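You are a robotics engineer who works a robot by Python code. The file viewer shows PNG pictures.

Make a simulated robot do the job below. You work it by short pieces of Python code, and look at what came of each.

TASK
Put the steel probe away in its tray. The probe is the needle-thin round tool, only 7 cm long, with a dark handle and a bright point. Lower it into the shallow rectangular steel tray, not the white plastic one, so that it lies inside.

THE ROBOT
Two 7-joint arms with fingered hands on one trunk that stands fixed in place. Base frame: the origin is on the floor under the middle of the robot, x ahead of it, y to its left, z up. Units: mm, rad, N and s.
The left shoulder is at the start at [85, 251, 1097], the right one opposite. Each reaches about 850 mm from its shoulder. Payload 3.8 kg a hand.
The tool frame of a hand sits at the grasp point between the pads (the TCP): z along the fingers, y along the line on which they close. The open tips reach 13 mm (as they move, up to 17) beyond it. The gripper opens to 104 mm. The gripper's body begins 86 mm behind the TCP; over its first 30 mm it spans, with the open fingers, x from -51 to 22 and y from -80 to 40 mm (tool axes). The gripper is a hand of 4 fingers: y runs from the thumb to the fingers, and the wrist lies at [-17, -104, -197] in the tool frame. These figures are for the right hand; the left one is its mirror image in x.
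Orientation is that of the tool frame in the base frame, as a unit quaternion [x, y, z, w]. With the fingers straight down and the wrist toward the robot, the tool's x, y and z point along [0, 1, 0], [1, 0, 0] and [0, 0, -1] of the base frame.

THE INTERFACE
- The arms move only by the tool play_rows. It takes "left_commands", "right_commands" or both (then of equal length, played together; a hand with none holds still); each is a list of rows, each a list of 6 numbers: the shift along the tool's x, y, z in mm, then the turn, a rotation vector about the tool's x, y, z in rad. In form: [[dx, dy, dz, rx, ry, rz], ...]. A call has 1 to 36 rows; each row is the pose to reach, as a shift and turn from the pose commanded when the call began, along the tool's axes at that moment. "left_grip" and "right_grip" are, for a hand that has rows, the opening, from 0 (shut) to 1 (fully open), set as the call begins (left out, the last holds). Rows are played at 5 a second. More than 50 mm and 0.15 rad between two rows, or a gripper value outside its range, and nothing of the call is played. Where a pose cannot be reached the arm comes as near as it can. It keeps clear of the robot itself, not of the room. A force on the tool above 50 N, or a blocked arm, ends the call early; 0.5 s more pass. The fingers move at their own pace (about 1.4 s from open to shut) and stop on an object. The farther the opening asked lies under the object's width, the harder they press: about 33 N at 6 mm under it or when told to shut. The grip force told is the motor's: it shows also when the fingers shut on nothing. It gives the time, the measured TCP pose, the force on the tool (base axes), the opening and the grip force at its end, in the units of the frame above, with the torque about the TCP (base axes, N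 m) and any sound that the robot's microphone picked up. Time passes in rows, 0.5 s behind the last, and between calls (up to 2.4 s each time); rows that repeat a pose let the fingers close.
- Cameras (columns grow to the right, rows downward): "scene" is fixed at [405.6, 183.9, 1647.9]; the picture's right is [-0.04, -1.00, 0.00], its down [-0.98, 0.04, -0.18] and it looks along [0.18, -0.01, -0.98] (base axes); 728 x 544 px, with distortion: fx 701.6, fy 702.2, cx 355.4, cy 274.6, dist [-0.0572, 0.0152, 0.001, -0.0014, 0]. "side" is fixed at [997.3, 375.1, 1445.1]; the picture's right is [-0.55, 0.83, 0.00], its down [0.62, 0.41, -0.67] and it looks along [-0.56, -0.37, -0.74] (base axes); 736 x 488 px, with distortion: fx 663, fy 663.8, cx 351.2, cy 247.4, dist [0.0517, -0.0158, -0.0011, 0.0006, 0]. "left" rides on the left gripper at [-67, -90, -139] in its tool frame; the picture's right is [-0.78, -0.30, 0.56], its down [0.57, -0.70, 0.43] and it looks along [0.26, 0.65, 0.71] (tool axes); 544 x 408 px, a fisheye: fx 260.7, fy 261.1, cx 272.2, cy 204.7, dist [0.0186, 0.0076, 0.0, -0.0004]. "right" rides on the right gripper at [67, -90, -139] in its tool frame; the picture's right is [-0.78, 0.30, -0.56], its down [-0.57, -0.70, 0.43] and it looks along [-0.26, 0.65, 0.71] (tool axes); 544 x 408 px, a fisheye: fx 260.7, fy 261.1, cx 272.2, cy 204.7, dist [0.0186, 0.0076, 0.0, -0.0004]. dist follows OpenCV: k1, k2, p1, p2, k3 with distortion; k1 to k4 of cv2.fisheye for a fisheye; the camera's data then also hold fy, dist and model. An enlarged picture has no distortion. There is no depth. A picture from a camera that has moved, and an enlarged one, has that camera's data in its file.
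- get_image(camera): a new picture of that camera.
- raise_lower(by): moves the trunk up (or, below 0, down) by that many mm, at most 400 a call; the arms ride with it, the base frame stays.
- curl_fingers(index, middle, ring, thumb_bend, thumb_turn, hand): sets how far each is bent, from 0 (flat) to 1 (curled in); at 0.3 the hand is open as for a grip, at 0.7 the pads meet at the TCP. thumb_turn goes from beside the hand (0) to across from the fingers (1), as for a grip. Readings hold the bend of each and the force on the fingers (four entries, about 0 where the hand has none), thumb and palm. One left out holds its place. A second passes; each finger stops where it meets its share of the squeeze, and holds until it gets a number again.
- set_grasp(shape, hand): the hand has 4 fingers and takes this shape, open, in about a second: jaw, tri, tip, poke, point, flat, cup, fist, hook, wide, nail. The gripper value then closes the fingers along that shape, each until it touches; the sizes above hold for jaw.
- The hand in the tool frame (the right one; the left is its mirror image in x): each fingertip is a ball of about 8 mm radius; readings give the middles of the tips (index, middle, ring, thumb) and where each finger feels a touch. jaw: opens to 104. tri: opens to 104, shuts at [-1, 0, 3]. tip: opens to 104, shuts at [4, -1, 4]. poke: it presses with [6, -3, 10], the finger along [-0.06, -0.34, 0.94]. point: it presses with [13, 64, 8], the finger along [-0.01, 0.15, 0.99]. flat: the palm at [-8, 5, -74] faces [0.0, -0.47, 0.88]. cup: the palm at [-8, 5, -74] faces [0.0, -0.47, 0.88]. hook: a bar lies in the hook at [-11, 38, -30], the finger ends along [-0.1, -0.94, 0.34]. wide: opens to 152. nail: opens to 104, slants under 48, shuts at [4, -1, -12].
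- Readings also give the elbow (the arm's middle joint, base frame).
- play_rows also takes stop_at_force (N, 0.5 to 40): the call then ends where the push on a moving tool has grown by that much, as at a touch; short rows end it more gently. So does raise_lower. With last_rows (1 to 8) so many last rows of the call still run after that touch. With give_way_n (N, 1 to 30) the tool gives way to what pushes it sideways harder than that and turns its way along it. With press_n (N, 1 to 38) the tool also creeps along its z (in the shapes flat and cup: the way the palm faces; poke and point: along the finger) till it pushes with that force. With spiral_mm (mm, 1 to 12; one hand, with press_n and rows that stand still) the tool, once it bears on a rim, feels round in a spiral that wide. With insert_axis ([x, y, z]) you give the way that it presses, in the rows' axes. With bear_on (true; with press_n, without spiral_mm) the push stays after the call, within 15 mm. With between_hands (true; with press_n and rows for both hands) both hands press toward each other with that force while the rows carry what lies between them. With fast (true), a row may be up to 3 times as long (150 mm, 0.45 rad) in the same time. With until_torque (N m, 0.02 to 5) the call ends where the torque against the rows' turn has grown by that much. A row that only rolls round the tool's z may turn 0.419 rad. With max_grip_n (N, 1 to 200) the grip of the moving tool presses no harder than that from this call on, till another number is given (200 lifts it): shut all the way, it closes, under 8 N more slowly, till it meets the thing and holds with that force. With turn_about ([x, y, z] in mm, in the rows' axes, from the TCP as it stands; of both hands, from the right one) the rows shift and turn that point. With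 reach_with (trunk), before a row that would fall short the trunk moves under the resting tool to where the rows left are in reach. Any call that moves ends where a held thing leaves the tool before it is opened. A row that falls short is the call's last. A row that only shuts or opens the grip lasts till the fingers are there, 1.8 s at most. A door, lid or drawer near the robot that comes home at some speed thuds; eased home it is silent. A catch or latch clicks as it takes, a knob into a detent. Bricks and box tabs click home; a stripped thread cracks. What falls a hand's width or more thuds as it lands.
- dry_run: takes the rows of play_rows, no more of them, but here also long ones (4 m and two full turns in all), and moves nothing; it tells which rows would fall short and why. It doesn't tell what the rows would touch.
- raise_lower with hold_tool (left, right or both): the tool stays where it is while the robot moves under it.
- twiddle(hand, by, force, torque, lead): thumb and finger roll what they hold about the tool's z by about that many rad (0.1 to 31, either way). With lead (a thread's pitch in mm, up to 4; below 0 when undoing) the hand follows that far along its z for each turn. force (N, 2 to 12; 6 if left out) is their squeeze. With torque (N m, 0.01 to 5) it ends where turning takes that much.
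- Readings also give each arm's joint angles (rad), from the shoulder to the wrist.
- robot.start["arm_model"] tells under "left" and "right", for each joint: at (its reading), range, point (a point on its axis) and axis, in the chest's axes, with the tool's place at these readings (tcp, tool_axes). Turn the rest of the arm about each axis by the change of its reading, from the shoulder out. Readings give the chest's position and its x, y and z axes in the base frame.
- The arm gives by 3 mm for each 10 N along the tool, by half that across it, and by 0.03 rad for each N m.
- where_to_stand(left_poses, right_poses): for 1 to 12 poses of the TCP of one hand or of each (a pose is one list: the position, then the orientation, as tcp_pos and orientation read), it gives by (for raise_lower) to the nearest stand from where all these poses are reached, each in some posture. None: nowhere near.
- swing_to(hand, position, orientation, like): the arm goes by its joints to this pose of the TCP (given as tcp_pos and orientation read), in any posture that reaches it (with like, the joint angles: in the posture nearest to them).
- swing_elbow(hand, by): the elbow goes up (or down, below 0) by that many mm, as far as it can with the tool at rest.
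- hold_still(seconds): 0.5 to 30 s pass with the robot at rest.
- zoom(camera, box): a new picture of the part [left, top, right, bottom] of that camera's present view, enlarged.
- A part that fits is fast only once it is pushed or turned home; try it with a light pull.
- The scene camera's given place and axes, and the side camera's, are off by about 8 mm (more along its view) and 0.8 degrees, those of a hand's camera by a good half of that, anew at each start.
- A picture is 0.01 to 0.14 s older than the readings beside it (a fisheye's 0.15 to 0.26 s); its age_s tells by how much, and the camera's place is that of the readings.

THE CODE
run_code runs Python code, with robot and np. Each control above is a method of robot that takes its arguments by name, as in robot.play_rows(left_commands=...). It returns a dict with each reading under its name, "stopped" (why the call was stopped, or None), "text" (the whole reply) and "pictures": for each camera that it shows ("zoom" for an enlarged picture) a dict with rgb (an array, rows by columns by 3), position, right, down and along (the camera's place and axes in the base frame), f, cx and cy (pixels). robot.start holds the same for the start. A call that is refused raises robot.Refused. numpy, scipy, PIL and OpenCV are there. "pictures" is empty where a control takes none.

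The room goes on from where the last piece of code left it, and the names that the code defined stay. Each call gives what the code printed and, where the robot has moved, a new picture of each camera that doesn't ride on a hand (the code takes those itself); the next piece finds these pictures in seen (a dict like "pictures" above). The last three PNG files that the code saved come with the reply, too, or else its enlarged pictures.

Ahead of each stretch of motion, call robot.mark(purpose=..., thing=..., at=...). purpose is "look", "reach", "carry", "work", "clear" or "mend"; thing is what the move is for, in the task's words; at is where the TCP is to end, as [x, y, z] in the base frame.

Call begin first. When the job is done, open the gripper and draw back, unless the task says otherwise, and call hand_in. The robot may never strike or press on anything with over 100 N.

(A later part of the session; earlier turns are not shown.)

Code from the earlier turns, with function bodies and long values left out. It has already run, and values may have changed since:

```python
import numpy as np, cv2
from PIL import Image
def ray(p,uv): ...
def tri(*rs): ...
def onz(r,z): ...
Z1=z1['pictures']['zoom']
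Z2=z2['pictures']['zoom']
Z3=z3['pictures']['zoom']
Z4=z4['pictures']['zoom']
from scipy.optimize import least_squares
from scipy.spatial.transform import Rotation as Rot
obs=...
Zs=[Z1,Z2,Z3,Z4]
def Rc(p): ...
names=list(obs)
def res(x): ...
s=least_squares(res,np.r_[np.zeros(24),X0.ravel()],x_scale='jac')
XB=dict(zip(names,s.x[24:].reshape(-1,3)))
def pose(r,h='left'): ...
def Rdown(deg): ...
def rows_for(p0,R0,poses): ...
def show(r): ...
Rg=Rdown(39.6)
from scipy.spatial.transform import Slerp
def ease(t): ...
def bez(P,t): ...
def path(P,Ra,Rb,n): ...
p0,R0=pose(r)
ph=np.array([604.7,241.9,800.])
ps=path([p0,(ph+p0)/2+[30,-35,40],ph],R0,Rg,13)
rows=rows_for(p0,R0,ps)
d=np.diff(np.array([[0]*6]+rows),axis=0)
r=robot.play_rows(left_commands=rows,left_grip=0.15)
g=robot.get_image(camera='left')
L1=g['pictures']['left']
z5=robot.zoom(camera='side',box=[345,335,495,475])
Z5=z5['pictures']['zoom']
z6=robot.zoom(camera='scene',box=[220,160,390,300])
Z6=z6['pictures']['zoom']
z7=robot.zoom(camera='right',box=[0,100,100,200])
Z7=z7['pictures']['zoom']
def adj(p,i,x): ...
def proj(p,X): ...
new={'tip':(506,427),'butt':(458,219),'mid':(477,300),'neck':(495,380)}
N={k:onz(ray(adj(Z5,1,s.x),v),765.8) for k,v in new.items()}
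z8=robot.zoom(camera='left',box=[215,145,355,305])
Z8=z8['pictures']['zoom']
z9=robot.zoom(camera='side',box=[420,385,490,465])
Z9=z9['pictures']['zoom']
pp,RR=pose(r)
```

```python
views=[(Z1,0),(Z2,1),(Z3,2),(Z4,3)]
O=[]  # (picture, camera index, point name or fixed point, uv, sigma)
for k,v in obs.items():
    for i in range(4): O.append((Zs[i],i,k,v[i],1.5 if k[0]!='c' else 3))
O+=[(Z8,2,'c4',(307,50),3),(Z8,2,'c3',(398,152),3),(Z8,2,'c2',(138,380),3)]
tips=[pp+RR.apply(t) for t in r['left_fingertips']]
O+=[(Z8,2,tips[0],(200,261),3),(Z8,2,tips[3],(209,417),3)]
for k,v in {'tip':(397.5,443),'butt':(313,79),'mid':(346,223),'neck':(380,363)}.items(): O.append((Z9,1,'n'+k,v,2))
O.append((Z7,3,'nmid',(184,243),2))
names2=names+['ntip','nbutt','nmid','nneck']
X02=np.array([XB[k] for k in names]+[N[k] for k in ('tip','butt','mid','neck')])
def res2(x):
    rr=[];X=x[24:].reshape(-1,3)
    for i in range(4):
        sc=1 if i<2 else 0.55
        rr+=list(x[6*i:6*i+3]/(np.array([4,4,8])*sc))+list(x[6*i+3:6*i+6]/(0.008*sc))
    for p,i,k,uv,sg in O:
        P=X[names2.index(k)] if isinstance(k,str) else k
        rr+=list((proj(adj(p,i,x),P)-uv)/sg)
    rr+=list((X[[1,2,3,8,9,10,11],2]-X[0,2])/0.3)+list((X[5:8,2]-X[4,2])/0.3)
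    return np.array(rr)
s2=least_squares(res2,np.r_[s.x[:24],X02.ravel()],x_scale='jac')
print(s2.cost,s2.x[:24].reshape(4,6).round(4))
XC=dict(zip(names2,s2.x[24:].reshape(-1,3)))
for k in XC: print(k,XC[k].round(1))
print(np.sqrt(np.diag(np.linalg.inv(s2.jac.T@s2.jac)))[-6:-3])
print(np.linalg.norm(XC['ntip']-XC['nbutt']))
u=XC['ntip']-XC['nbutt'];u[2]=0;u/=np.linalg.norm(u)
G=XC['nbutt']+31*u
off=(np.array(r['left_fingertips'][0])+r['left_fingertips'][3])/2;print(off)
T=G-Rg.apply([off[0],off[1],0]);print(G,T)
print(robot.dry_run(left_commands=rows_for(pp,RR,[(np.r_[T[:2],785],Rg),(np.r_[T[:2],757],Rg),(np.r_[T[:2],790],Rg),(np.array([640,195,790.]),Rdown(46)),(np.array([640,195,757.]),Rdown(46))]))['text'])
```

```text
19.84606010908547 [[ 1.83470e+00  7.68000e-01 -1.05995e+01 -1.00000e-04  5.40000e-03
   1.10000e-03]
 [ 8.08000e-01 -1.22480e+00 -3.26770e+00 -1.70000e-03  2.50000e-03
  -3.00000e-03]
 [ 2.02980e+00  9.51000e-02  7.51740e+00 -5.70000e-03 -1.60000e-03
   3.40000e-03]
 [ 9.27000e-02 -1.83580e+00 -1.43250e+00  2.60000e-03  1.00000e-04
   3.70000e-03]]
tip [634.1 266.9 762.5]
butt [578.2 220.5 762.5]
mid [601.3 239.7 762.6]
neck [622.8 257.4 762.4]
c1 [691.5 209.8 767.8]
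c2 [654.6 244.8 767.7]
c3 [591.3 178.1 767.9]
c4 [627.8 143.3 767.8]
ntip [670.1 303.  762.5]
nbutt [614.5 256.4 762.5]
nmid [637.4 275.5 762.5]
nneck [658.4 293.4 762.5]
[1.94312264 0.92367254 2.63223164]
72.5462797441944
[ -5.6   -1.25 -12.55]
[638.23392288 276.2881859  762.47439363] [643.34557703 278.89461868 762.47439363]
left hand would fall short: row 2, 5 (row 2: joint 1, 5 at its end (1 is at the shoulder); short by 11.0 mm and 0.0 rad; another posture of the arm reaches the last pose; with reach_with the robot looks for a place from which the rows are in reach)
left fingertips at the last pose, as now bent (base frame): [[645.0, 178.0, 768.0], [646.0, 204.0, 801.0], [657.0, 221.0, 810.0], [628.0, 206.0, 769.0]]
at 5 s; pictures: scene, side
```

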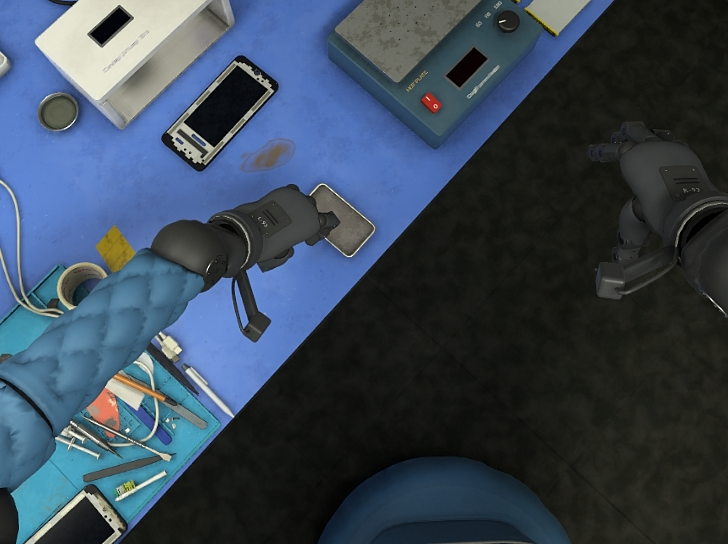

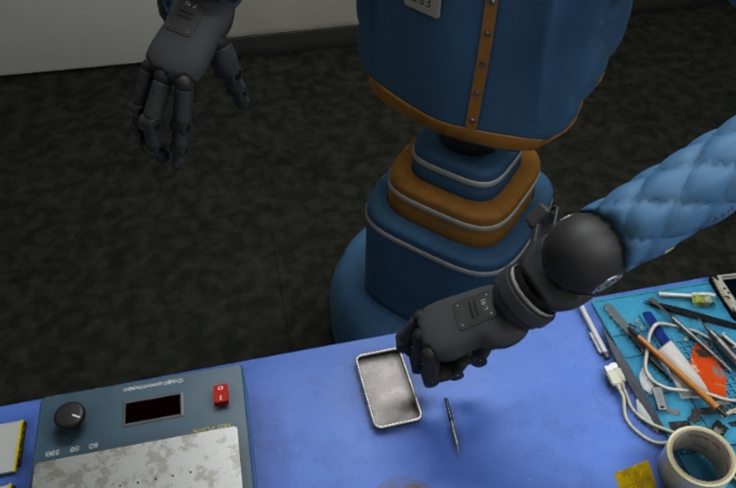

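```python
am=robot.start['arm_model']['left']
q0=np.array(am['at']);rng=np.array(am['range']);PT=np.array(am['point']);AX=np.array(am['axis']);AX/=np.linalg.norm(AX,axis=1)[:,None]
print(am['tool_axes'])
def fk(q,cp,ca):
    R=np.eye(3);t=np.zeros(3);el=None
    for i in range(7):
        if i==3: el=R@PT[3]+t
        Ri=Rot.from_rotvec(AX[i]*(q[i]-q0[i])).as_matrix()
        t=t+R@(PT[i]-Ri@PT[i]);R=R@Ri
    C=np.array(ca).T
    return C@(R@np.array(am['tcp'])+t)+cp, C@R@np.array(am['tool_axes']).T, C@el+cp
cp=np.array(r['chest position']);ca=r['chest axes'];qn=np.array(r['left_joint angles'])
print(fk(qn,cp,ca),RR.as_matrix())
def ik(p,R,ez,qi,dz=0):
    def f(q):
        a,B,e=fk(q,cp+[0,0,dz],ca)
        return np.r_[a-p,300*Rot.from_matrix(R.as_matrix().T@B).as_rotvec(),e[2]-ez-dz]
    o=least_squares(f,qi);return o.x,o.cost
for nm,p,R in (('now',pp,RR),('grasp',np.r_[T[:2],754],Rg),('tray',np.array([645,196,755.]),Rdown(46))):
  for dz in (0,-60,-120):
    print(nm,dz)
    for seq in ((1145,1170,1200,1230),(1120,1100,1080,1050,1020,990)):
        q=qn
        for ez in seq:
            q,c=ik(p,R,ez,q,dz);print('  ',ez,q.round(2),round(c,1),fk(q,cp+[0,0,dz],ca)[2].round())
```

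```text
[[-0.001, 1.0, 0.0014], [0.9839, 0.0007, 0.1788], [0.1788, 0.0016, -0.9839]]
(array([601.1362681 , 241.38925708, 803.38444105]), array([[ 0.76793146,  0.64049416,  0.0083811 ],
       [ 0.64050766, -0.76797437,  0.00418009],
       [ 0.00900997,  0.00222835, -0.9999927 ]]), array([ 321.14611476,  468.01899519, 1142.90556751])) [[ 0.76739441  0.64115053  0.00564062]
 [ 0.64115053 -0.76741242  0.00204623]
 [ 0.00564062  0.00204623 -0.999982  ]]
now 0
   1145 [-1.12  2.34  0.82  1.58  2.13 -0.42 -0.5 ] 0.0 [ 323.  466. 1145.]
   1170 [-1.02  2.42  0.64  1.58  2.43 -0.33 -0.7 ] 0.0 [ 332.  448. 1170.]
   1200 [-0.92  2.56  0.41  1.58  3.1  -0.26 -1.24] 0.0 [ 344.  418. 1200.]
   1230 [-0.85  2.78  0.13  1.58  4.03 -0.37 -1.98] 0.0 [ 361.  360. 1230.]
   1120 [-1.23  2.28  1.01  1.58  1.94 -0.51 -0.39] 0.0 [ 315.  477. 1120.]
   1100 [-1.34  2.25  1.17  1.58  1.82 -0.59 -0.34] 0.0 [ 310.  484. 1100.]
   1080 [-1.45  2.23  1.33  1.58  1.73 -0.66 -0.32] 0.0 [ 305.  488. 1080.]
   1050 [-1.62  2.21  1.59  1.58  1.61 -0.78 -0.3 ] 0.0 [ 298.  490. 1050.]
   1020 [-1.8   2.23  1.84  1.58  1.51 -0.89 -0.3 ] 0.0 [ 292.  487. 1020.]
   990 [-1.95  2.27  2.08  1.58  1.41 -1.01 -0.32] 0.0 [287. 480. 990.]
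now -60
   1145 [-1.12  2.25  1.04  1.62  1.95 -0.63 -0.35] 0.0 [ 304.  484. 1085.]
   1170 [-1.    2.31  0.86  1.62  2.11 -0.54 -0.43] 0.0 [ 308.  474. 1110.]
   1200 [-0.88  2.4   0.65  1.62  2.38 -0.44 -0.6 ] 0.0 [ 314.  456. 1140.]
   1230 [-0.79  2.52  0.44  1.62  2.82 -0.36 -0.94] 0.0 [ 322.  428. 1170.]
   1120 [-1.25  2.21  1.24  1.62  1.83 -0.72 -0.3 ] 0.0 [ 301.  491. 1060.]
   1100 [-1.37  2.2   1.4   1.62  1.75 -0.8  -0.28] 0.0 [ 299.  494. 1040.]
   1080 [-1.48  2.19  1.57  1.62  1.67 -0.87 -0.26] 0.0 [ 297.  495. 1020.]
   1050 [-1.66  2.2   1.82  1.62  1.57 -0.98 -0.26] 0.0 [295. 493. 990.]
   1020 [-1.82  2.24  2.05  1.62  1.47 -1.09 -0.26] 0.0 [293. 486. 960.]
   990 [-1.96  2.3   2.27  1.62  1.38 -1.21 -0.28] 0.0 [293. 475. 930.]
now -120
   1145 [-1.13  2.21  1.26  1.63  1.89 -0.83 -0.29] 0.0 [ 295.  492. 1025.]
   1170 [-1.    2.24  1.06  1.63  2.01 -0.75 -0.33] 0.0 [ 296.  486. 1050.]
   1200 [-0.86  2.31  0.84  1.63  2.18 -0.64 -0.43] 0.0 [ 296.  474. 1080.]
   1230 [-0.75  2.4   0.64  1.63  2.42 -0.55 -0.58] 0.0 [ 298.  456. 1110.]
   1120 [-1.28  2.19  1.46  1.63  1.79 -0.92 -0.25] 0.0 [ 296.  495. 1000.]
   1100 [-1.4   2.19  1.63  1.63  1.71 -1.   -0.24] 0.0 [297. 496. 980.]
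   1080 [-1.51  2.2   1.79  1.63  1.64 -1.07 -0.23] 0.0 [298. 494. 960.]
   1050 [-1.68  2.23  2.03  1.63  1.54 -1.18 -0.23] 0.0 [300. 488. 930.]
   1020 [-1.82  2.29  2.26  1.63  1.44 -1.3  -0.24] 0.0 [304. 477. 900.]
   990 [-1.94  2.38  2.47  1.63  1.34 -1.43 -0.26] 0.0 [308. 459. 870.]
grasp 0
   1145 [-1.14  2.59  0.45  1.25  3.28 -0.43 -1.47] 0.0 [ 365.  407. 1145.]
   1170 [-1.07  2.86  0.01  1.25  4.12 -0.59 -1.98] 0.0 [ 389.  339. 1170.]
   1200 [-1.02  2.93 -0.09  1.33  4.31 -0.61 -2.1 ] 173.0 [ 389.  321. 1188.]
   1230 [-0.96  2.94 -0.09  1.41  4.36 -0.58 -2.15] 739.6 [ 384.  318. 1204.]
   1120 [-1.23  2.48  0.71  1.25  2.76 -0.45 -1.11] 0.0 [ 352.  434. 1120.]
   1100 [-1.32  2.41  0.9   1.25  2.46 -0.5  -0.92] 0.0 [ 343.  448. 1100.]
   1080 [-1.42  2.37  1.09  1.25  2.23 -0.57 -0.8 ] 0.0 [ 334.  457. 1080.]
   1050 [-1.57  2.33  1.38  1.25  1.97 -0.68 -0.69] 0.0 [ 324.  464. 1050.]
   1020 [-1.74  2.32  1.67  1.25  1.77 -0.79 -0.63] 0.0 [ 315.  465. 1020.]
   990 [-1.9   2.35  1.95  1.25  1.6  -0.91 -0.61] 0.0 [307. 460. 990.]
grasp -60
   1145 [-1.13  2.4   0.8   1.33  2.5  -0.54 -0.87] 0.0 [ 335.  451. 1085.]
   1170 [-1.03  2.49  0.57  1.33  2.86 -0.49 -1.1 ] 0.0 [ 344.  432. 1110.]
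   1200 [-0.94  2.67  0.27  1.33  3.48 -0.49 -1.53] 0.0 [ 359.  391. 1140.]
   1230 [-0.89  2.94 -0.11  1.37  4.2  -0.66 -1.97] 37.9 [ 376.  318. 1164.]
   1120 [-1.24  2.34  1.02  1.33  2.25 -0.62 -0.72] 0.0 [ 328.  464. 1060.]
   1100 [-1.34  2.3   1.19  1.33  2.09 -0.69 -0.65] 0.0 [ 323.  471. 1040.]
   1080 [-1.45  2.28  1.37  1.33  1.95 -0.76 -0.6 ] 0.0 [ 318.  475. 1020.]
   1050 [-1.62  2.28  1.65  1.33  1.78 -0.87 -0.55] 0.0 [313. 476. 990.]
   1020 [-1.78  2.3   1.92  1.33  1.63 -0.99 -0.53] 0.0 [309. 472. 960.]
   990 [-1.92  2.35  2.18  1.33  1.48 -1.11 -0.53] 0.0 [306. 462. 930.]
grasp -120
   1145 [-1.14  2.31  1.05  1.37  2.2  -0.73 -0.64] 0.0 [ 318.  471. 1025.]
   1170 [-1.02  2.37  0.84  1.37  2.41 -0.65 -0.75] 0.0 [ 322.  459. 1050.]
   1200 [-0.91  2.47  0.59  1.37  2.74 -0.57 -0.96] 0.0 [ 329.  438. 1080.]
   1230 [-0.82  2.62  0.32  1.37  3.24 -0.55 -1.29] 0.0 [ 339.  403. 1110.]
   1120 [-1.26  2.27  1.27  1.37  2.03 -0.81 -0.56] 0.0 [ 315.  478. 1000.]
   1100 [-1.37  2.26  1.44  1.37  1.92 -0.88 -0.52] 0.0 [313. 481. 980.]
   1080 [-1.48  2.26  1.62  1.37  1.81 -0.96 -0.5 ] 0.0 [312. 481. 960.]
   1050 [-1.65  2.27  1.89  1.37  1.67 -1.07 -0.47] 0.0 [311. 478. 930.]
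   1020 [-1.8   2.32  2.14  1.37  1.53 -1.19 -0.47] 0.0 [312. 469. 900.]
   990 [-1.93  2.4   2.39  1.37  1.38 -1.32 -0.49] 0.0 [314. 453. 870.]
tray 0
   1145 [-1.15  2.67  0.59  1.37  2.66 -0.21 -0.72] 0.0 [ 378.  383. 1145.]
   1170 [-1.07  2.81  0.35  1.37  3.71 -0.22 -1.58] 0.0 [ 387.  344. 1170.]
   1200 [-1.    3.09 -0.02  1.41  4.55 -0.46 -2.11] 40.8 [ 395.  268. 1194.]
   1230 [-0.95  3.09 -0.02  1.48  4.62 -0.44 -2.18] 438.1 [ 390.  266. 1209.]
   1120 [-1.25  2.57  0.8   1.37  2.13 -0.31 -0.33] 0.0 [ 369.  406. 1120.]
   1100 [-1.33  2.51  0.96  1.37  1.91 -0.39 -0.21] 0.0 [ 362.  419. 1100.]
   1080 [-1.42  2.47  1.12  1.37  1.76 -0.47 -0.16] 0.0 [ 356.  429. 1080.]
   1050 [-1.56  2.44  1.36  1.37  1.59 -0.6  -0.13] 0.0 [ 346.  437. 1050.]
   1020 [-1.7   2.43  1.6   1.37  1.46 -0.72 -0.14] 0.0 [ 337.  439. 1020.]
   990 [-1.85  2.44  1.84  1.37  1.35 -0.83 -0.17] 0.0 [329. 435. 990.]
tray -60
   1145 [-1.16  2.5   0.89  1.45  2.   -0.44 -0.21] 0.0 [ 355.  424. 1085.]
   1170 [-1.06  2.58  0.7   1.45  2.28 -0.34 -0.37] 0.0 [ 361.  405. 1110.]
   1200 [-0.96  2.71  0.46  1.45  2.96 -0.25 -0.89] 0.0 [ 368.  372. 1140.]
   1230 [-0.88  2.99  0.09  1.45  4.17 -0.39 -1.81] 0.0 [ 378.  297. 1170.]
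   1120 [-1.26  2.45  1.07  1.45  1.82 -0.54 -0.13] 0.0 [ 350.  436. 1060.]
   1100 [-1.35  2.42  1.22  1.45  1.71 -0.62 -0.1 ] 0.0 [ 346.  443. 1040.]
   1080 [-1.45  2.4   1.37  1.45  1.62 -0.7  -0.09] 0.0 [ 343.  447. 1020.]
   1050 [-1.59  2.39  1.6   1.45  1.5  -0.81 -0.09] 0.0 [337. 449. 990.]
   1020 [-1.73  2.4   1.83  1.45  1.39 -0.92 -0.11] 0.0 [332. 445. 960.]
   990 [-1.87  2.44  2.05  1.45  1.28 -1.04 -0.14] 0.0 [327. 437. 930.]
tray -120
   1145 [-1.17  2.42  1.13  1.49  1.85 -0.66 -0.11] 0.0 [ 342.  443. 1025.]
   1170 [-1.06  2.47  0.95  1.49  2.   -0.56 -0.18] 0.0 [ 344.  433. 1050.]
   1200 [-0.95  2.55  0.73  1.49  2.27 -0.45 -0.32] 0.0 [ 346.  413. 1080.]
   1230 [-0.85  2.67  0.51  1.49  2.73 -0.35 -0.65] 0.0 [ 350.  384. 1110.]
   1120 [-1.28  2.39  1.31  1.49  1.72 -0.75 -0.08] 0.0 [ 340.  450. 1000.]
   1100 [-1.38  2.37  1.46  1.49  1.64 -0.83 -0.07] 0.0 [339. 453. 980.]
   1080 [-1.47  2.37  1.6   1.49  1.56 -0.9  -0.07] 0.0 [337. 453. 960.]
   1050 [-1.62  2.39  1.83  1.49  1.45 -1.02 -0.08] 0.0 [336. 450. 930.]
   1020 [-1.75  2.43  2.04  1.49  1.34 -1.13 -0.1 ] 0.0 [335. 442. 900.]
   990 [-1.88  2.49  2.26  1.49  1.23 -1.25 -0.14] 0.0 [334. 428. 870.]
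at 5 s; pictures: none, as the robot has not moved
```

```python
robot.mark(purpose='reach',thing='steel probe',at=[float(T[0]),float(T[1]),757])
r=robot.raise_lower(by=-80,hold_tool='left')
print(r['text'])
pp,RR=pose(r)
ps=path([pp,np.r_[T[:2],800],np.r_[T[:2],775]],RR,Rg,6)+[(np.r_[T[:2],752],Rg),(np.r_[T[:2],790],Rg),(np.array([645,240,790.]),Rdown(43)),(np.array([645,196,790.]),Rdown(46)),(np.array([645,196,753.]),Rdown(46))]
print(robot.dry_run(left_commands=rows_for(pp,RR,ps))['text'])
z9=robot.zoom(camera='side',box=[420,385,490,465])
```

```text
time: 6.8
left_tcp_pos: [602.3, 242.2, 801.5]
left_orientation: [0.94, 0.341, 0.003, 0.0]
left_force: [-0.8, 0.7, -0.7]
left_moment: [0.01, 0.01, 0.01]
left_opening: 15.8
left_gripper_force: 0.1
left_shape: nail
left_bend: [0.73, 0.93, 0.95, 0.5, 1.0]
left_finger forces: [0.0, 0.0, 0.0, 0.1, 0.0, 0.0]
left_fingertips: [[-9.4, 15.2, -11.3], [10.6, -3.1, -44.6], [30.4, -6.8, -54.3], [-1.8, -17.7, -13.8]]
left_joint angles: [-0.792, 2.236, 0.806, 1.784, 2.007, -0.55, -0.295]
left_elbow: [310.5, 490.7, 1105.2]
right_tcp_pos: [586.7, -84.8, 904.7]
right_orientation: [0.707, 0.708, -0.002, 0.0]
right_force: [0.4, -0.4, 0.0]
right_moment: [0.03, -0.02, 0.03]
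right_opening: 103.2
right_gripper_force: 0.0
right_shape: jaw
right_bend: [0.3, 0.3, 0.3, 0.3, 0.98]
right_finger forces: [0.0, 0.1, 0.0, 0.0, 0.1, 0.0]
right_fingertips: [[12.4, 59.1, 2.8], [-10.4, 60.9, 4.0], [-35.3, 60.4, -0.3], [0.5, -60.0, 0.9]]
right_joint angles: [1.449, 0.309, -0.824, 1.93, 0.665, -2.023, 1.007]
right_elbow: [412.9, -328.4, 918.8]
trunk travel left (down, up): [-170.0, 586.0]
chest position: [101.0, 0.5, 1021.0]
chest axes: [[0.9658, -0.0002, -0.2594], [0.0, 1.0, -0.0007], [0.2594, 0.0007, 0.9658]]
every row is in reach
left fingertips at the last pose, as now bent (base frame): [[650.0, 179.0, 764.0], [651.0, 206.0, 797.0], [662.0, 223.0, 806.0], [633.0, 207.0, 765.0]]
at 7 s; pictures: scene, side, 023_zoom.png
```

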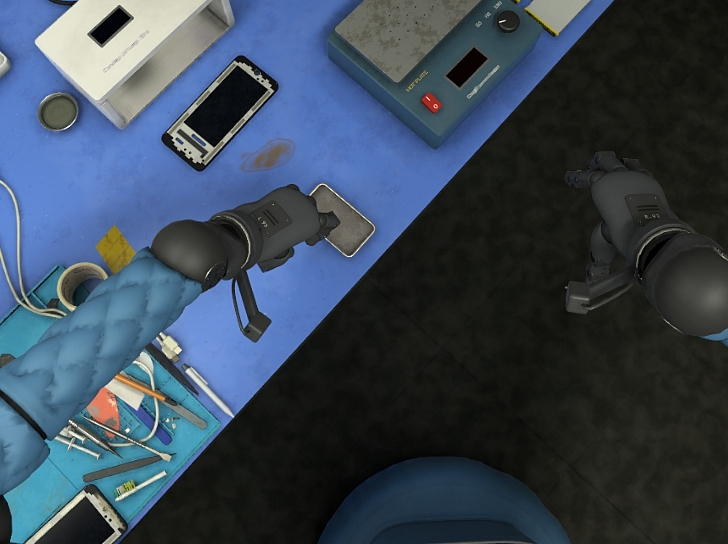

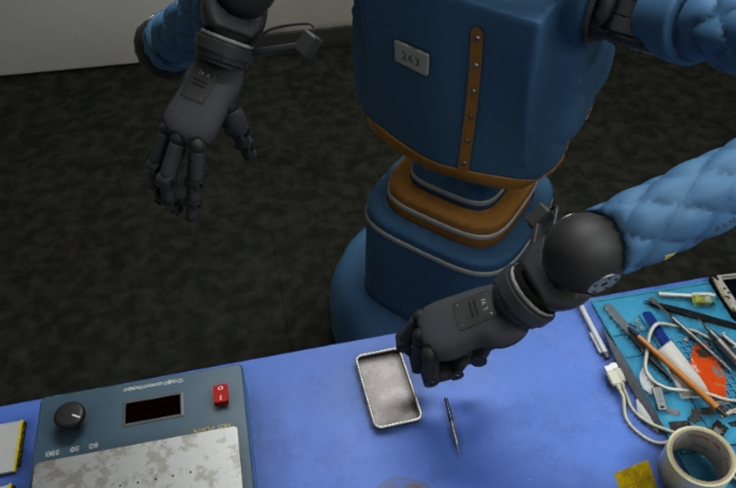

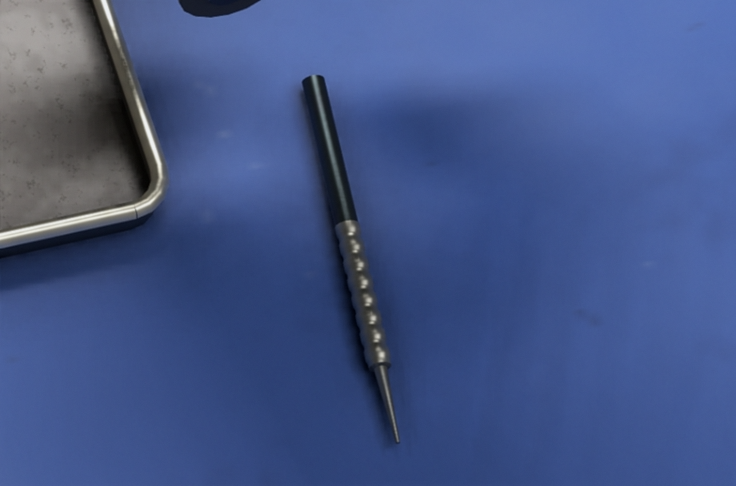

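```python
Rg=Rdown(39.9)
T=G-Rg.apply([off[0],off[1],0])
ps=path([pp,np.r_[T[:2],798],np.r_[T[:2],766]],RR,Rg,7)
r=robot.play_rows(left_commands=rows_for(pp,RR,ps))
show(r);print(T)
g=robot.get_image(camera='left');L2=g['pictures']['left']
za=robot.zoom(camera='left',box=[215,195,335,315]);ZA=za['pictures']['zoom']
zb=robot.zoom(camera='right',box=[0,70,110,180]);ZB=zb['pictures']['zoom']
zc=robot.zoom(camera='side',box=[400,360,510,470]);ZC=zc['pictures']['zoom']
show(za)
```

```text
stopped None
time 8.4
left_tcp_pos [643.1, 279.6, 766.6]
left_orientation [0.94, 0.34, -0.001, 0.0]
left_force [-0.1, -0.5, 0.0]
left_moment [-0.02, -0.01, -0.01]
left_opening 15.8
left_gripper_force 0.0
left_bend [0.73, 0.93, 0.95, 0.5, 1.0]
left_finger forces [0.0, 0.0, 0.1, 0.0, 0.0, 0.1]
left_fingertips [[-9.4, 15.2, -11.3], [10.6, -3.1, -44.6], [30.4, -6.8, -54.3], [-1.8, -17.7, -13.8]]
left_joint angles [-0.995, 2.25, 0.929, 1.531, 2.162, -0.609, -0.581]
left_elbow [326.8, 486.0, 1068.8]
[643.33185977 278.92134739 762.47439363]
stopped None
time None
left_tcp_pos None
left_orientation None
left_force None
left_moment None
left_opening None
left_gripper_force None
left_bend None
left_finger forces None
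left_fingertips None
left_joint angles None
left_elbow None
at 8 s; pictures: scene, side, 027_zoom.png, 028_zoom.png, 029_zoom.png
```

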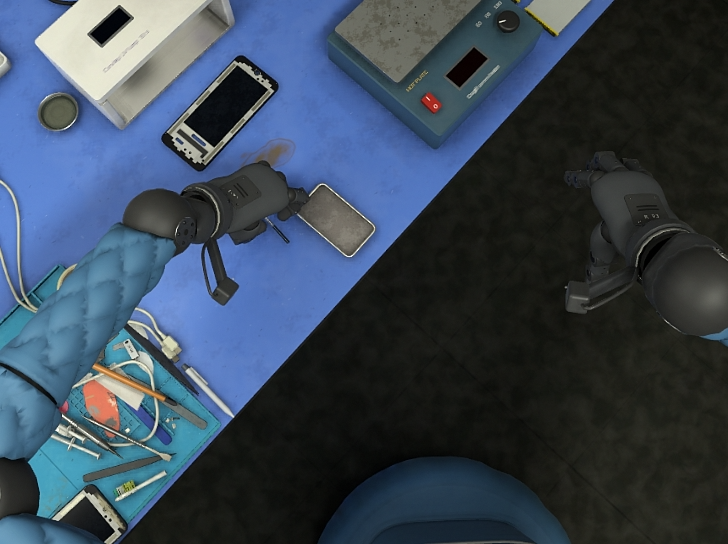

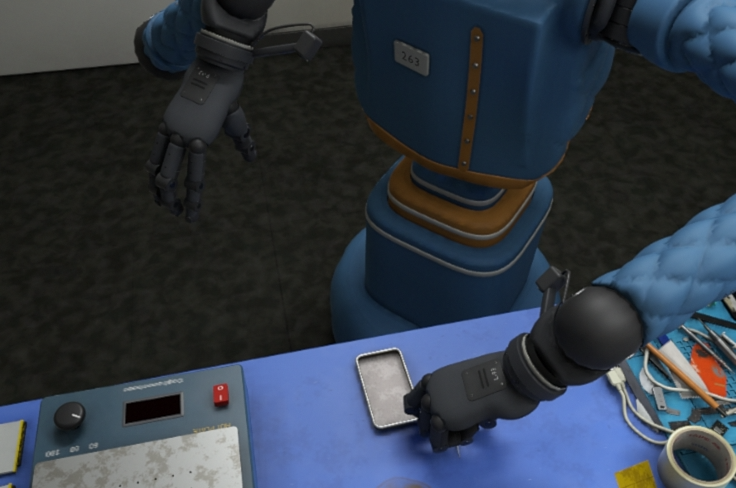

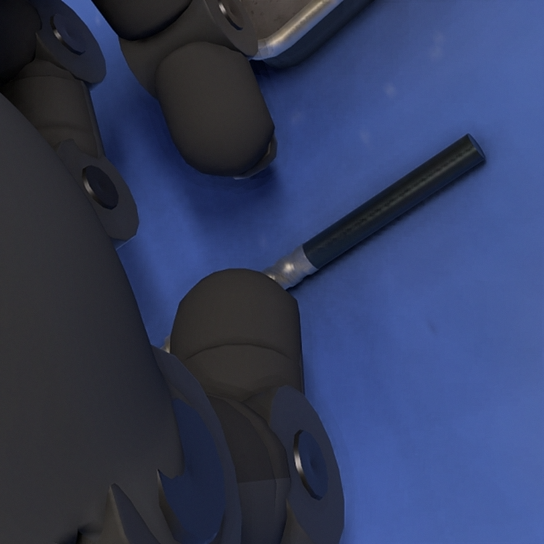

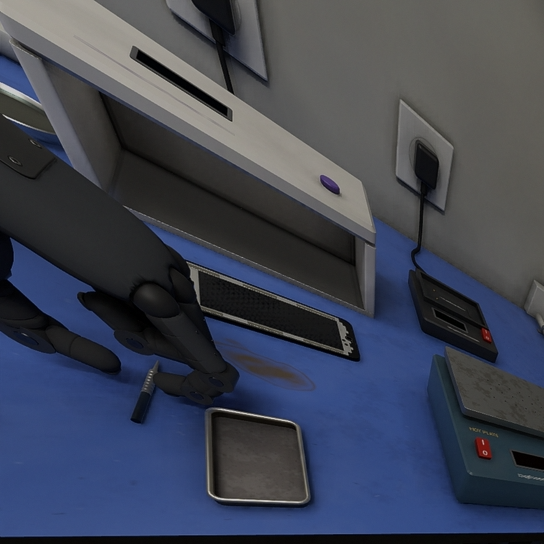

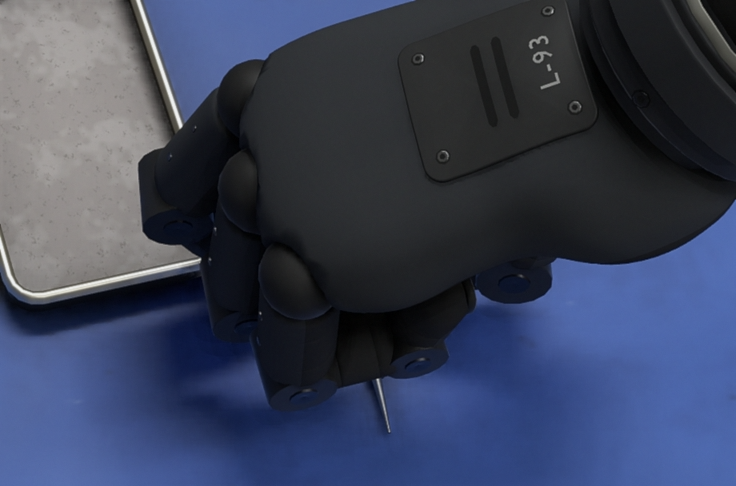

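```python
pp,RR=pose(r)
x=s2.x
for k,uv in {'nbutt':(476,149),'nmid':(311,257)}.items():
    print(k,proj(adj(ZA,2,x),XC[k]).round(),[ (onz(ray(adj(ZA,2,x),uv),z).round(1),RR.inv().apply(onz(ray(adj(ZA,2,x),uv),z)-pp).round(1)) for z in (762.5,760)])
print(tri(ray(adj(ZA,2,x),(476,149)),ray(adj(ZB,3,x),(137,420)),ray(adj(Z9,1,x),(313,79))))
print(tri(ray(adj(ZA,2,x),(311,257)),ray(adj(ZB,3,x),(146,393)),ray(adj(Z9,1,x),(346,223))))
print(proj(adj(ZC,1,x),XC['ntip']))
ph_,Rh_=np.array([602.3,242.5,801.4]),Rot.from_quat([0.94,0.341,0.003,0.0])
for nm,a,b in (('DIP',(203,175),(226,292)),('PIP',(133,68),(262,273))):
    X,e=tri(ray(adj(Z8,2,x),a),ray(adj(Z7,3,x),b));print(nm,Rh_.inv().apply(X-ph_).round(1),e)
for k in ('c1','c2','c3','c4'): print(k,RR.inv().apply(XC[k]-pp).round(1))
zb=robot.zoom(camera='right',box=[15,118,70,168]);ZB2=zb['pictures']['zoom']
zs=robot.zoom(camera='scene',box=[225,170,335,260]);ZS=zs['pictures']['zoom']
```

```text
nbutt [462. 142.] [(array([612. , 257.3, 762.5]), array([-38.2,  -2.8,   4.2])), (array([613.3, 256.5, 760. ]), array([-37.7,  -1.3,   6.7]))]
nmid [302. 249.] [(array([635.3, 276.5, 762.5]), array([-8. , -2.6,  4.1])), (array([637.1, 276. , 760. ]), array([-6.9, -1.1,  6.6]))]
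(array([614.3366799 , 256.83559062, 762.51990495]), [2.11, 1.99, 0.53])
(array([637.3916292 , 276.12300408, 762.7720994 ]), [1.86, 1.76, 0.67])
[389.23454451 432.78067849]
DIP [-18.   30.3 -14.8] [0.35, 0.35]
PIP [-21.4  45.2 -35.7] [0.11, 0.11]
c1 [-7.5 84.6 -1.3]
c2 [-13.4  34.1  -1.1]
c3 [-104.7   44.9   -1.1]
c4 [-99.   94.9  -1.1]
at 8 s; pictures: 031_zoom.png, 032_zoom.png
```

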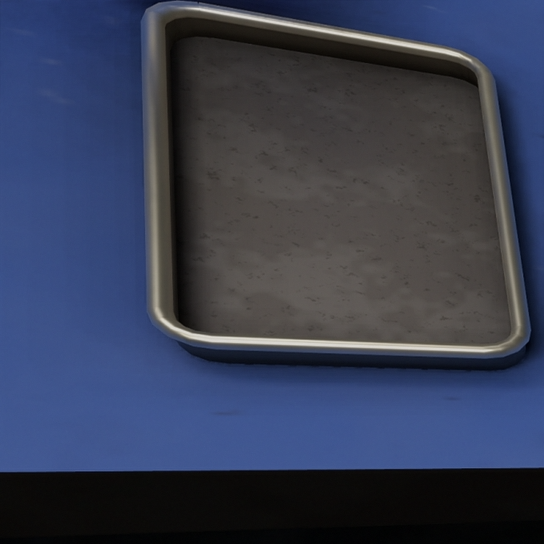

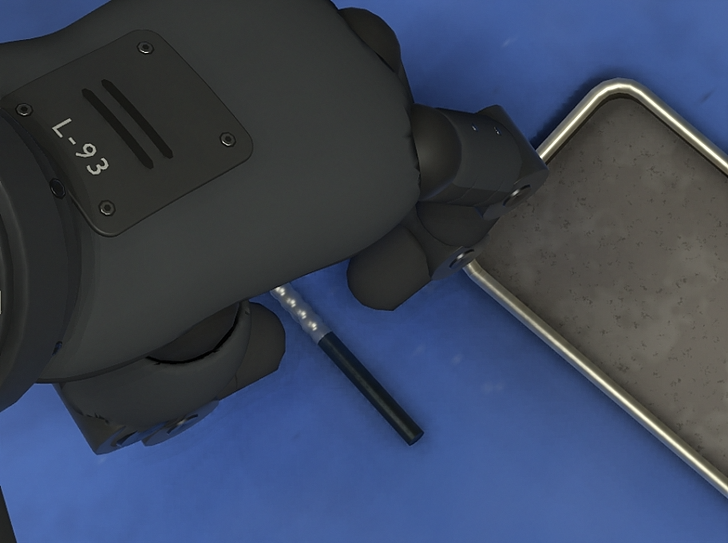

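```python
Tg=pp+RR.apply([13,-0.3,9.5])
robot.mark(purpose='reach',thing='steel probe',at=[float(v) for v in Tg])
r=robot.play_rows(left_commands=[[4,0,0,0,0,0],[9.5,-0.2,1,0,0,0],[12.5,-0.3,3,0,0,0],[13,-0.3,5,0,0,0]])
show(r)
r=robot.play_rows(left_commands=[[0]*6]*6,press_n=3)
print(r['text'])
za=robot.zoom(camera='left',box=[215,175,335,295]);ZA2=za['pictures']['zoom']
zs=robot.zoom(camera='scene',box=[225,170,335,260]);ZS2=zs['pictures']['zoom']
```

```text
stopped None
time 9.6
left_tcp_pos [653.8, 288.1, 761.0]
left_orientation [0.94, 0.34, -0.002, -0.001]
left_force [-0.2, -0.9, 0.1]
left_moment [0.01, 0.03, 0.01]
left_opening 15.8
left_gripper_force 0.0
left_bend [0.73, 0.93, 0.95, 0.5, 1.0]
left_finger forces [0.0, 0.0, 0.1, 0.0, 0.0, 0.0]
left_fingertips [[-9.4, 15.2, -11.3], [10.6, -3.1, -44.6], [30.4, -6.8, -54.3], [-1.8, -17.7, -13.8]]
left_joint angles [-1.014, 2.269, 0.923, 1.468, 2.229, -0.616, -0.66]
left_elbow [336.0, 484.5, 1064.6]
time: 11.0
left_tcp_pos: [654.9, 287.8, 756.6]
left_orientation: [0.94, 0.34, -0.001, 0.0]
left_force: [-1.1, 0.1, 3.0]
left_mean force: [-0.26, 0.47, 1.21]
left_moment: [0.04, 0.01, -0.03]
left_opening: 16.4
left_gripper_force: 0.1
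left_shape: nail
left_bend: [0.73, 0.93, 0.95, 0.5, 1.0]
left_finger forces: [0.8, 0.0, 0.0, 0.0, 2.4, 0.0]
left_fingertips: [[-9.4, 15.2, -11.3], [10.6, -3.1, -44.6], [30.4, -6.8, -54.3], [-1.8, -17.7, -13.8]]
left_touch: [[-8.9, 14.9, -5.2], -, -, [-6.3, -12.3, -5.5]]
left_joint angles: [-1.025, 2.271, 0.925, 1.464, 2.229, -0.607, -0.665]
left_elbow: [338.1, 481.4, 1064.8]
right_tcp_pos: [588.8, -84.5, 903.9]
right_orientation: [0.706, 0.708, -0.002, 0.0]
right_force: [0.1, -0.1, 0.2]
right_mean force: [0.07, -0.16, 0.21]
right_moment: [0.02, 0.02, -0.02]
right_opening: 103.2
right_gripper_force: 0.0
right_shape: jaw
right_bend: [0.3, 0.3, 0.3, 0.3, 0.98]
right_finger forces: [0.0, 0.0, 0.0, 0.0, 0.1, 0.0]
right_fingertips: [[12.4, 59.1, 2.8], [-10.4, 60.9, 4.0], [-35.3, 60.4, -0.3], [0.5, -60.0, 0.9]]
right_joint angles: [1.449, 0.307, -0.824, 1.93, 0.665, -2.023, 1.007]
right_elbow: [414.1, -329.1, 917.0]
left joints allow a turn about the tool's z of: [0.698, -0.349]
trunk travel left (down, up): [-170.0, 586.0]
chest position: [101.2, -0.1, 1019.1]
chest axes: [[0.9657, -0.0001, -0.2598], [-0.0001, 1.0, -0.0007], [0.2598, 0.0007, 0.9657]]
at 11 s; pictures: scene, side, 035_zoom.png, 036_zoom.png
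```

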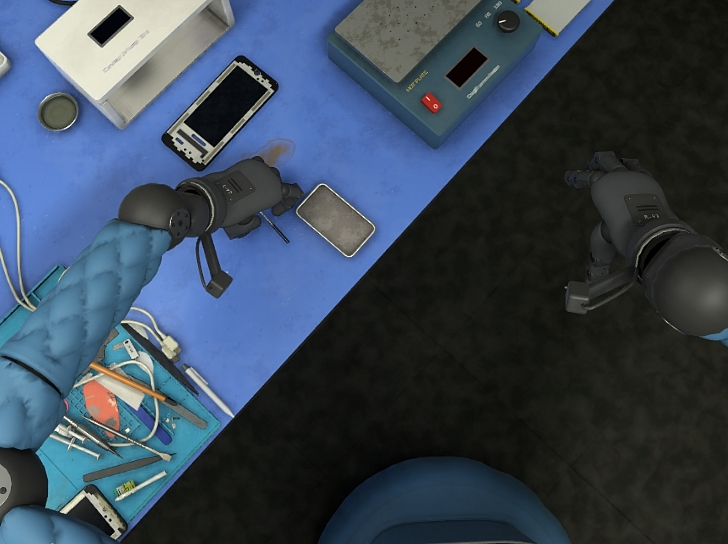

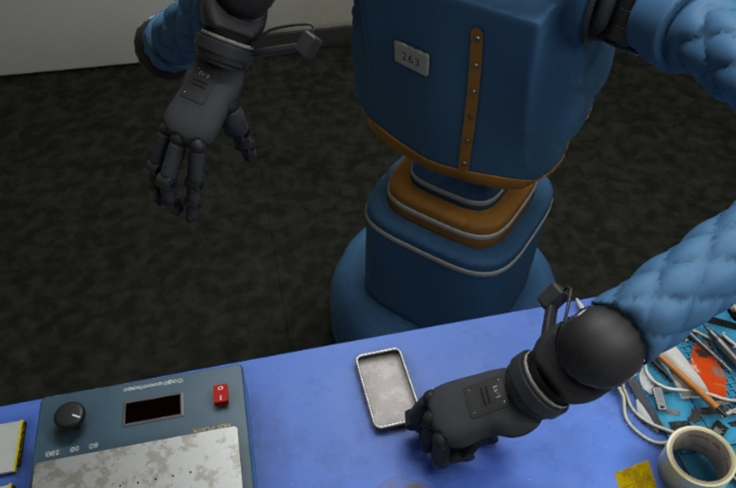

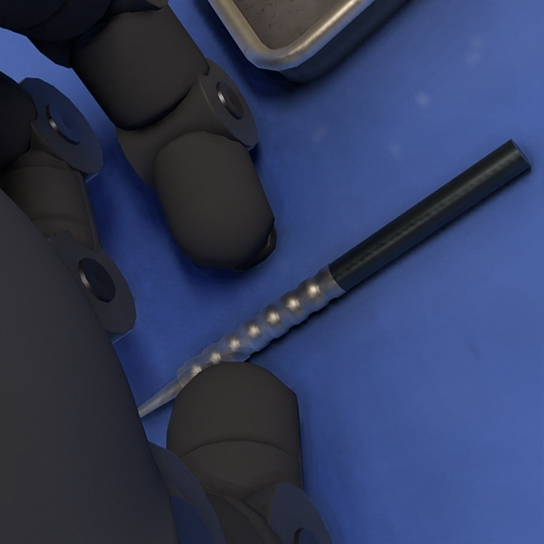

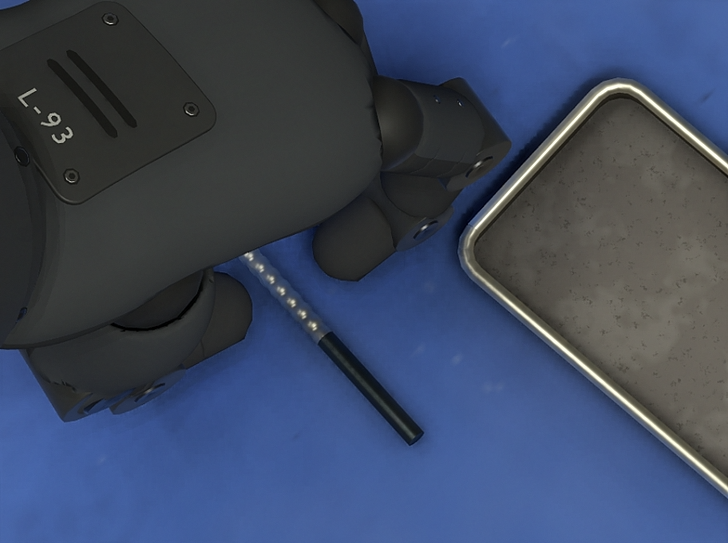

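```python
r=robot.play_rows(left_commands=[[0]*6]*6,left_grip=0,max_grip_n=5,press_n=3)
print('\n'.join(l for l in r['text'].split('\n') if not l.startswith('right')))
za=robot.zoom(camera='left',box=[215,175,335,295]);ZA3=za['pictures']['zoom']
zs=robot.zoom(camera='scene',box=[225,170,335,260]);ZS3=zs['pictures']['zoom']
```

```text
time: 12.7
left_tcp_pos: [653.4, 287.6, 755.2]
left_orientation: [0.94, 0.34, -0.001, 0.0]
left_force: [1.5, -0.4, 3.0]
left_mean force: [0.18, -0.7, 3.34]
left_moment: [-0.04, 0.03, 0.03]
left_opening: 0.0
left_gripper_force: 5.4
left_shape: nail
left_bend: [0.76, 0.96, 0.98, 0.52, 1.0]
left_finger forces: [6.9, 0.1, 0.1, 0.0, 4.1, 0.0]
left_fingertips: [[-7.6, 4.9, -12.3], [11.3, -2.6, -49.3], [29.8, -7.1, -58.6], [-0.9, -10.5, -13.3]]
left_touch: [[-4.9, 2.1, -6.5], -, -, [-1.3, -4.3, -6.0]]
left_joint angles: [-1.026, 2.271, 0.925, 1.464, 2.229, -0.606, -0.665]
left_elbow: [338.1, 481.4, 1064.8]
left joints allow a turn about the tool's z of: [0.698, -0.349]
trunk travel left (down, up): [-170.0, 586.0]
chest position: [101.4, -0.3, 1019.0]
chest axes: [[0.9656, -0.0002, -0.26], [0.0, 1.0, -0.0006], [0.26, 0.0006, 0.9656]]
at 13 s; pictures: scene, side, 039_zoom.png, 040_zoom.png
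```

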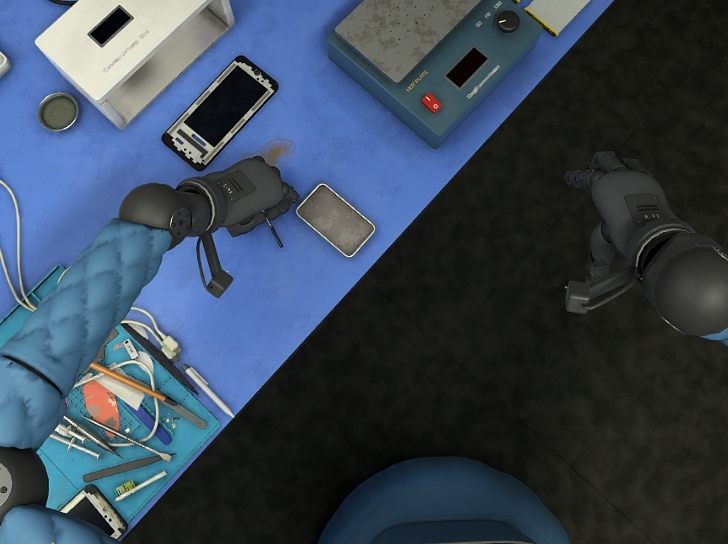

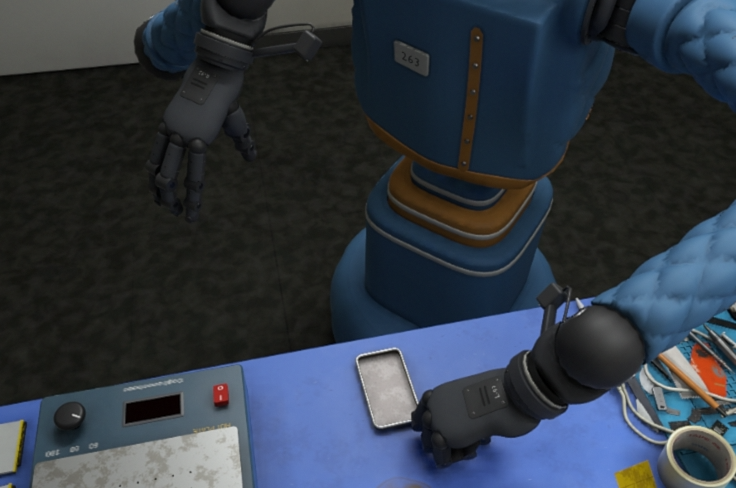

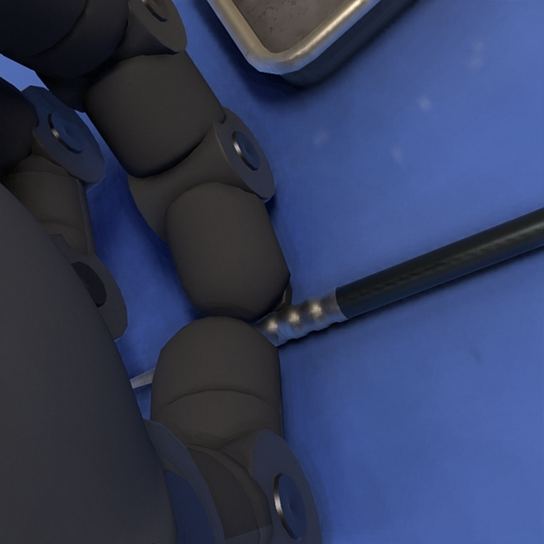

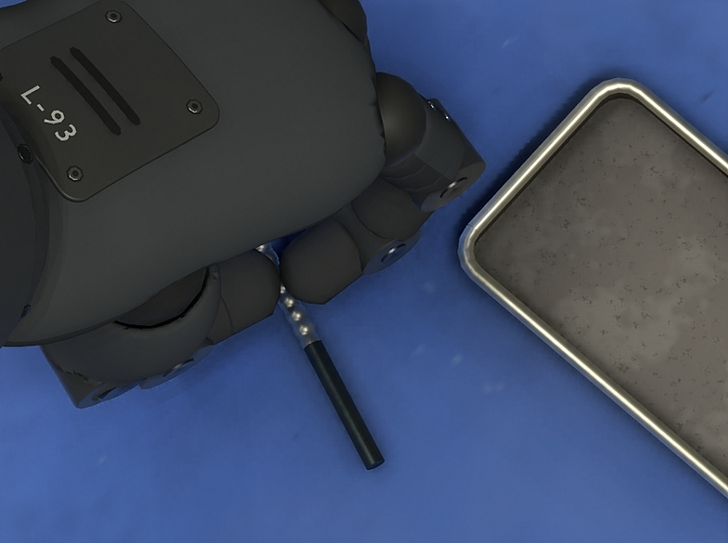

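```python
robot.mark(purpose='carry',thing='steel probe',at=[651,203,761])
r=robot.play_rows(left_commands=[[0,0,-8,0,0,0],[0,0,-16,0,0,0],[0,0,-24,0,0,0],[0,0,-30,0,0,0]])
def txt(r): print('\n'.join(l for l in r['text'].split('\n') if not l.startswith('right')))
txt(r)
za=robot.zoom(camera='left',box=[225,175,365,315]);ZA4=za['pictures']['zoom']
zs=robot.zoom(camera='scene',box=[225,170,335,260]);ZS4=zs['pictures']['zoom']
zb=robot.zoom(camera='right',box=[0,75,80,155]);ZB4=zb['pictures']['zoom']
```

```text
time: 13.9
left_tcp_pos: [654.0, 288.2, 783.3]
left_orientation: [0.94, 0.34, -0.002, -0.001]
left_force: [-0.2, -0.2, -0.4]
left_moment: [0.0, 0.0, 0.03]
left_opening: 0.0
left_gripper_force: 5.1
left_shape: nail
left_bend: [0.76, 0.99, 1.0, 0.52, 1.0]
left_finger forces: [3.7, 0.0, 0.0, 0.0, 4.4, 0.0]
left_fingertips: [[-7.6, 4.9, -12.3], [10.9, -2.7, -55.1], [29.5, -5.1, -62.3], [-1.3, -8.4, -13.3]]
left_touch: [[-2.6, -0.1, -5.3], -, -, [-1.7, -3.7, -7.3]]
left_joint angles: [-0.958, 2.26, 0.922, 1.485, 2.222, -0.656, -0.627]
left_elbow: [331.3, 482.2, 1076.7]
left joints allow a turn about the tool's z of: [0.873, -0.349]
trunk travel left (down, up): [-170.0, 586.0]
chest position: [101.6, -0.1, 1019.0]
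chest axes: [[0.9656, -0.0002, -0.2602], [0.0, 1.0, -0.0008], [0.2602, 0.0008, 0.9656]]
at 14 s; pictures: scene, side, 043_zoom.png, 044_zoom.png, 045_zoom.png
```

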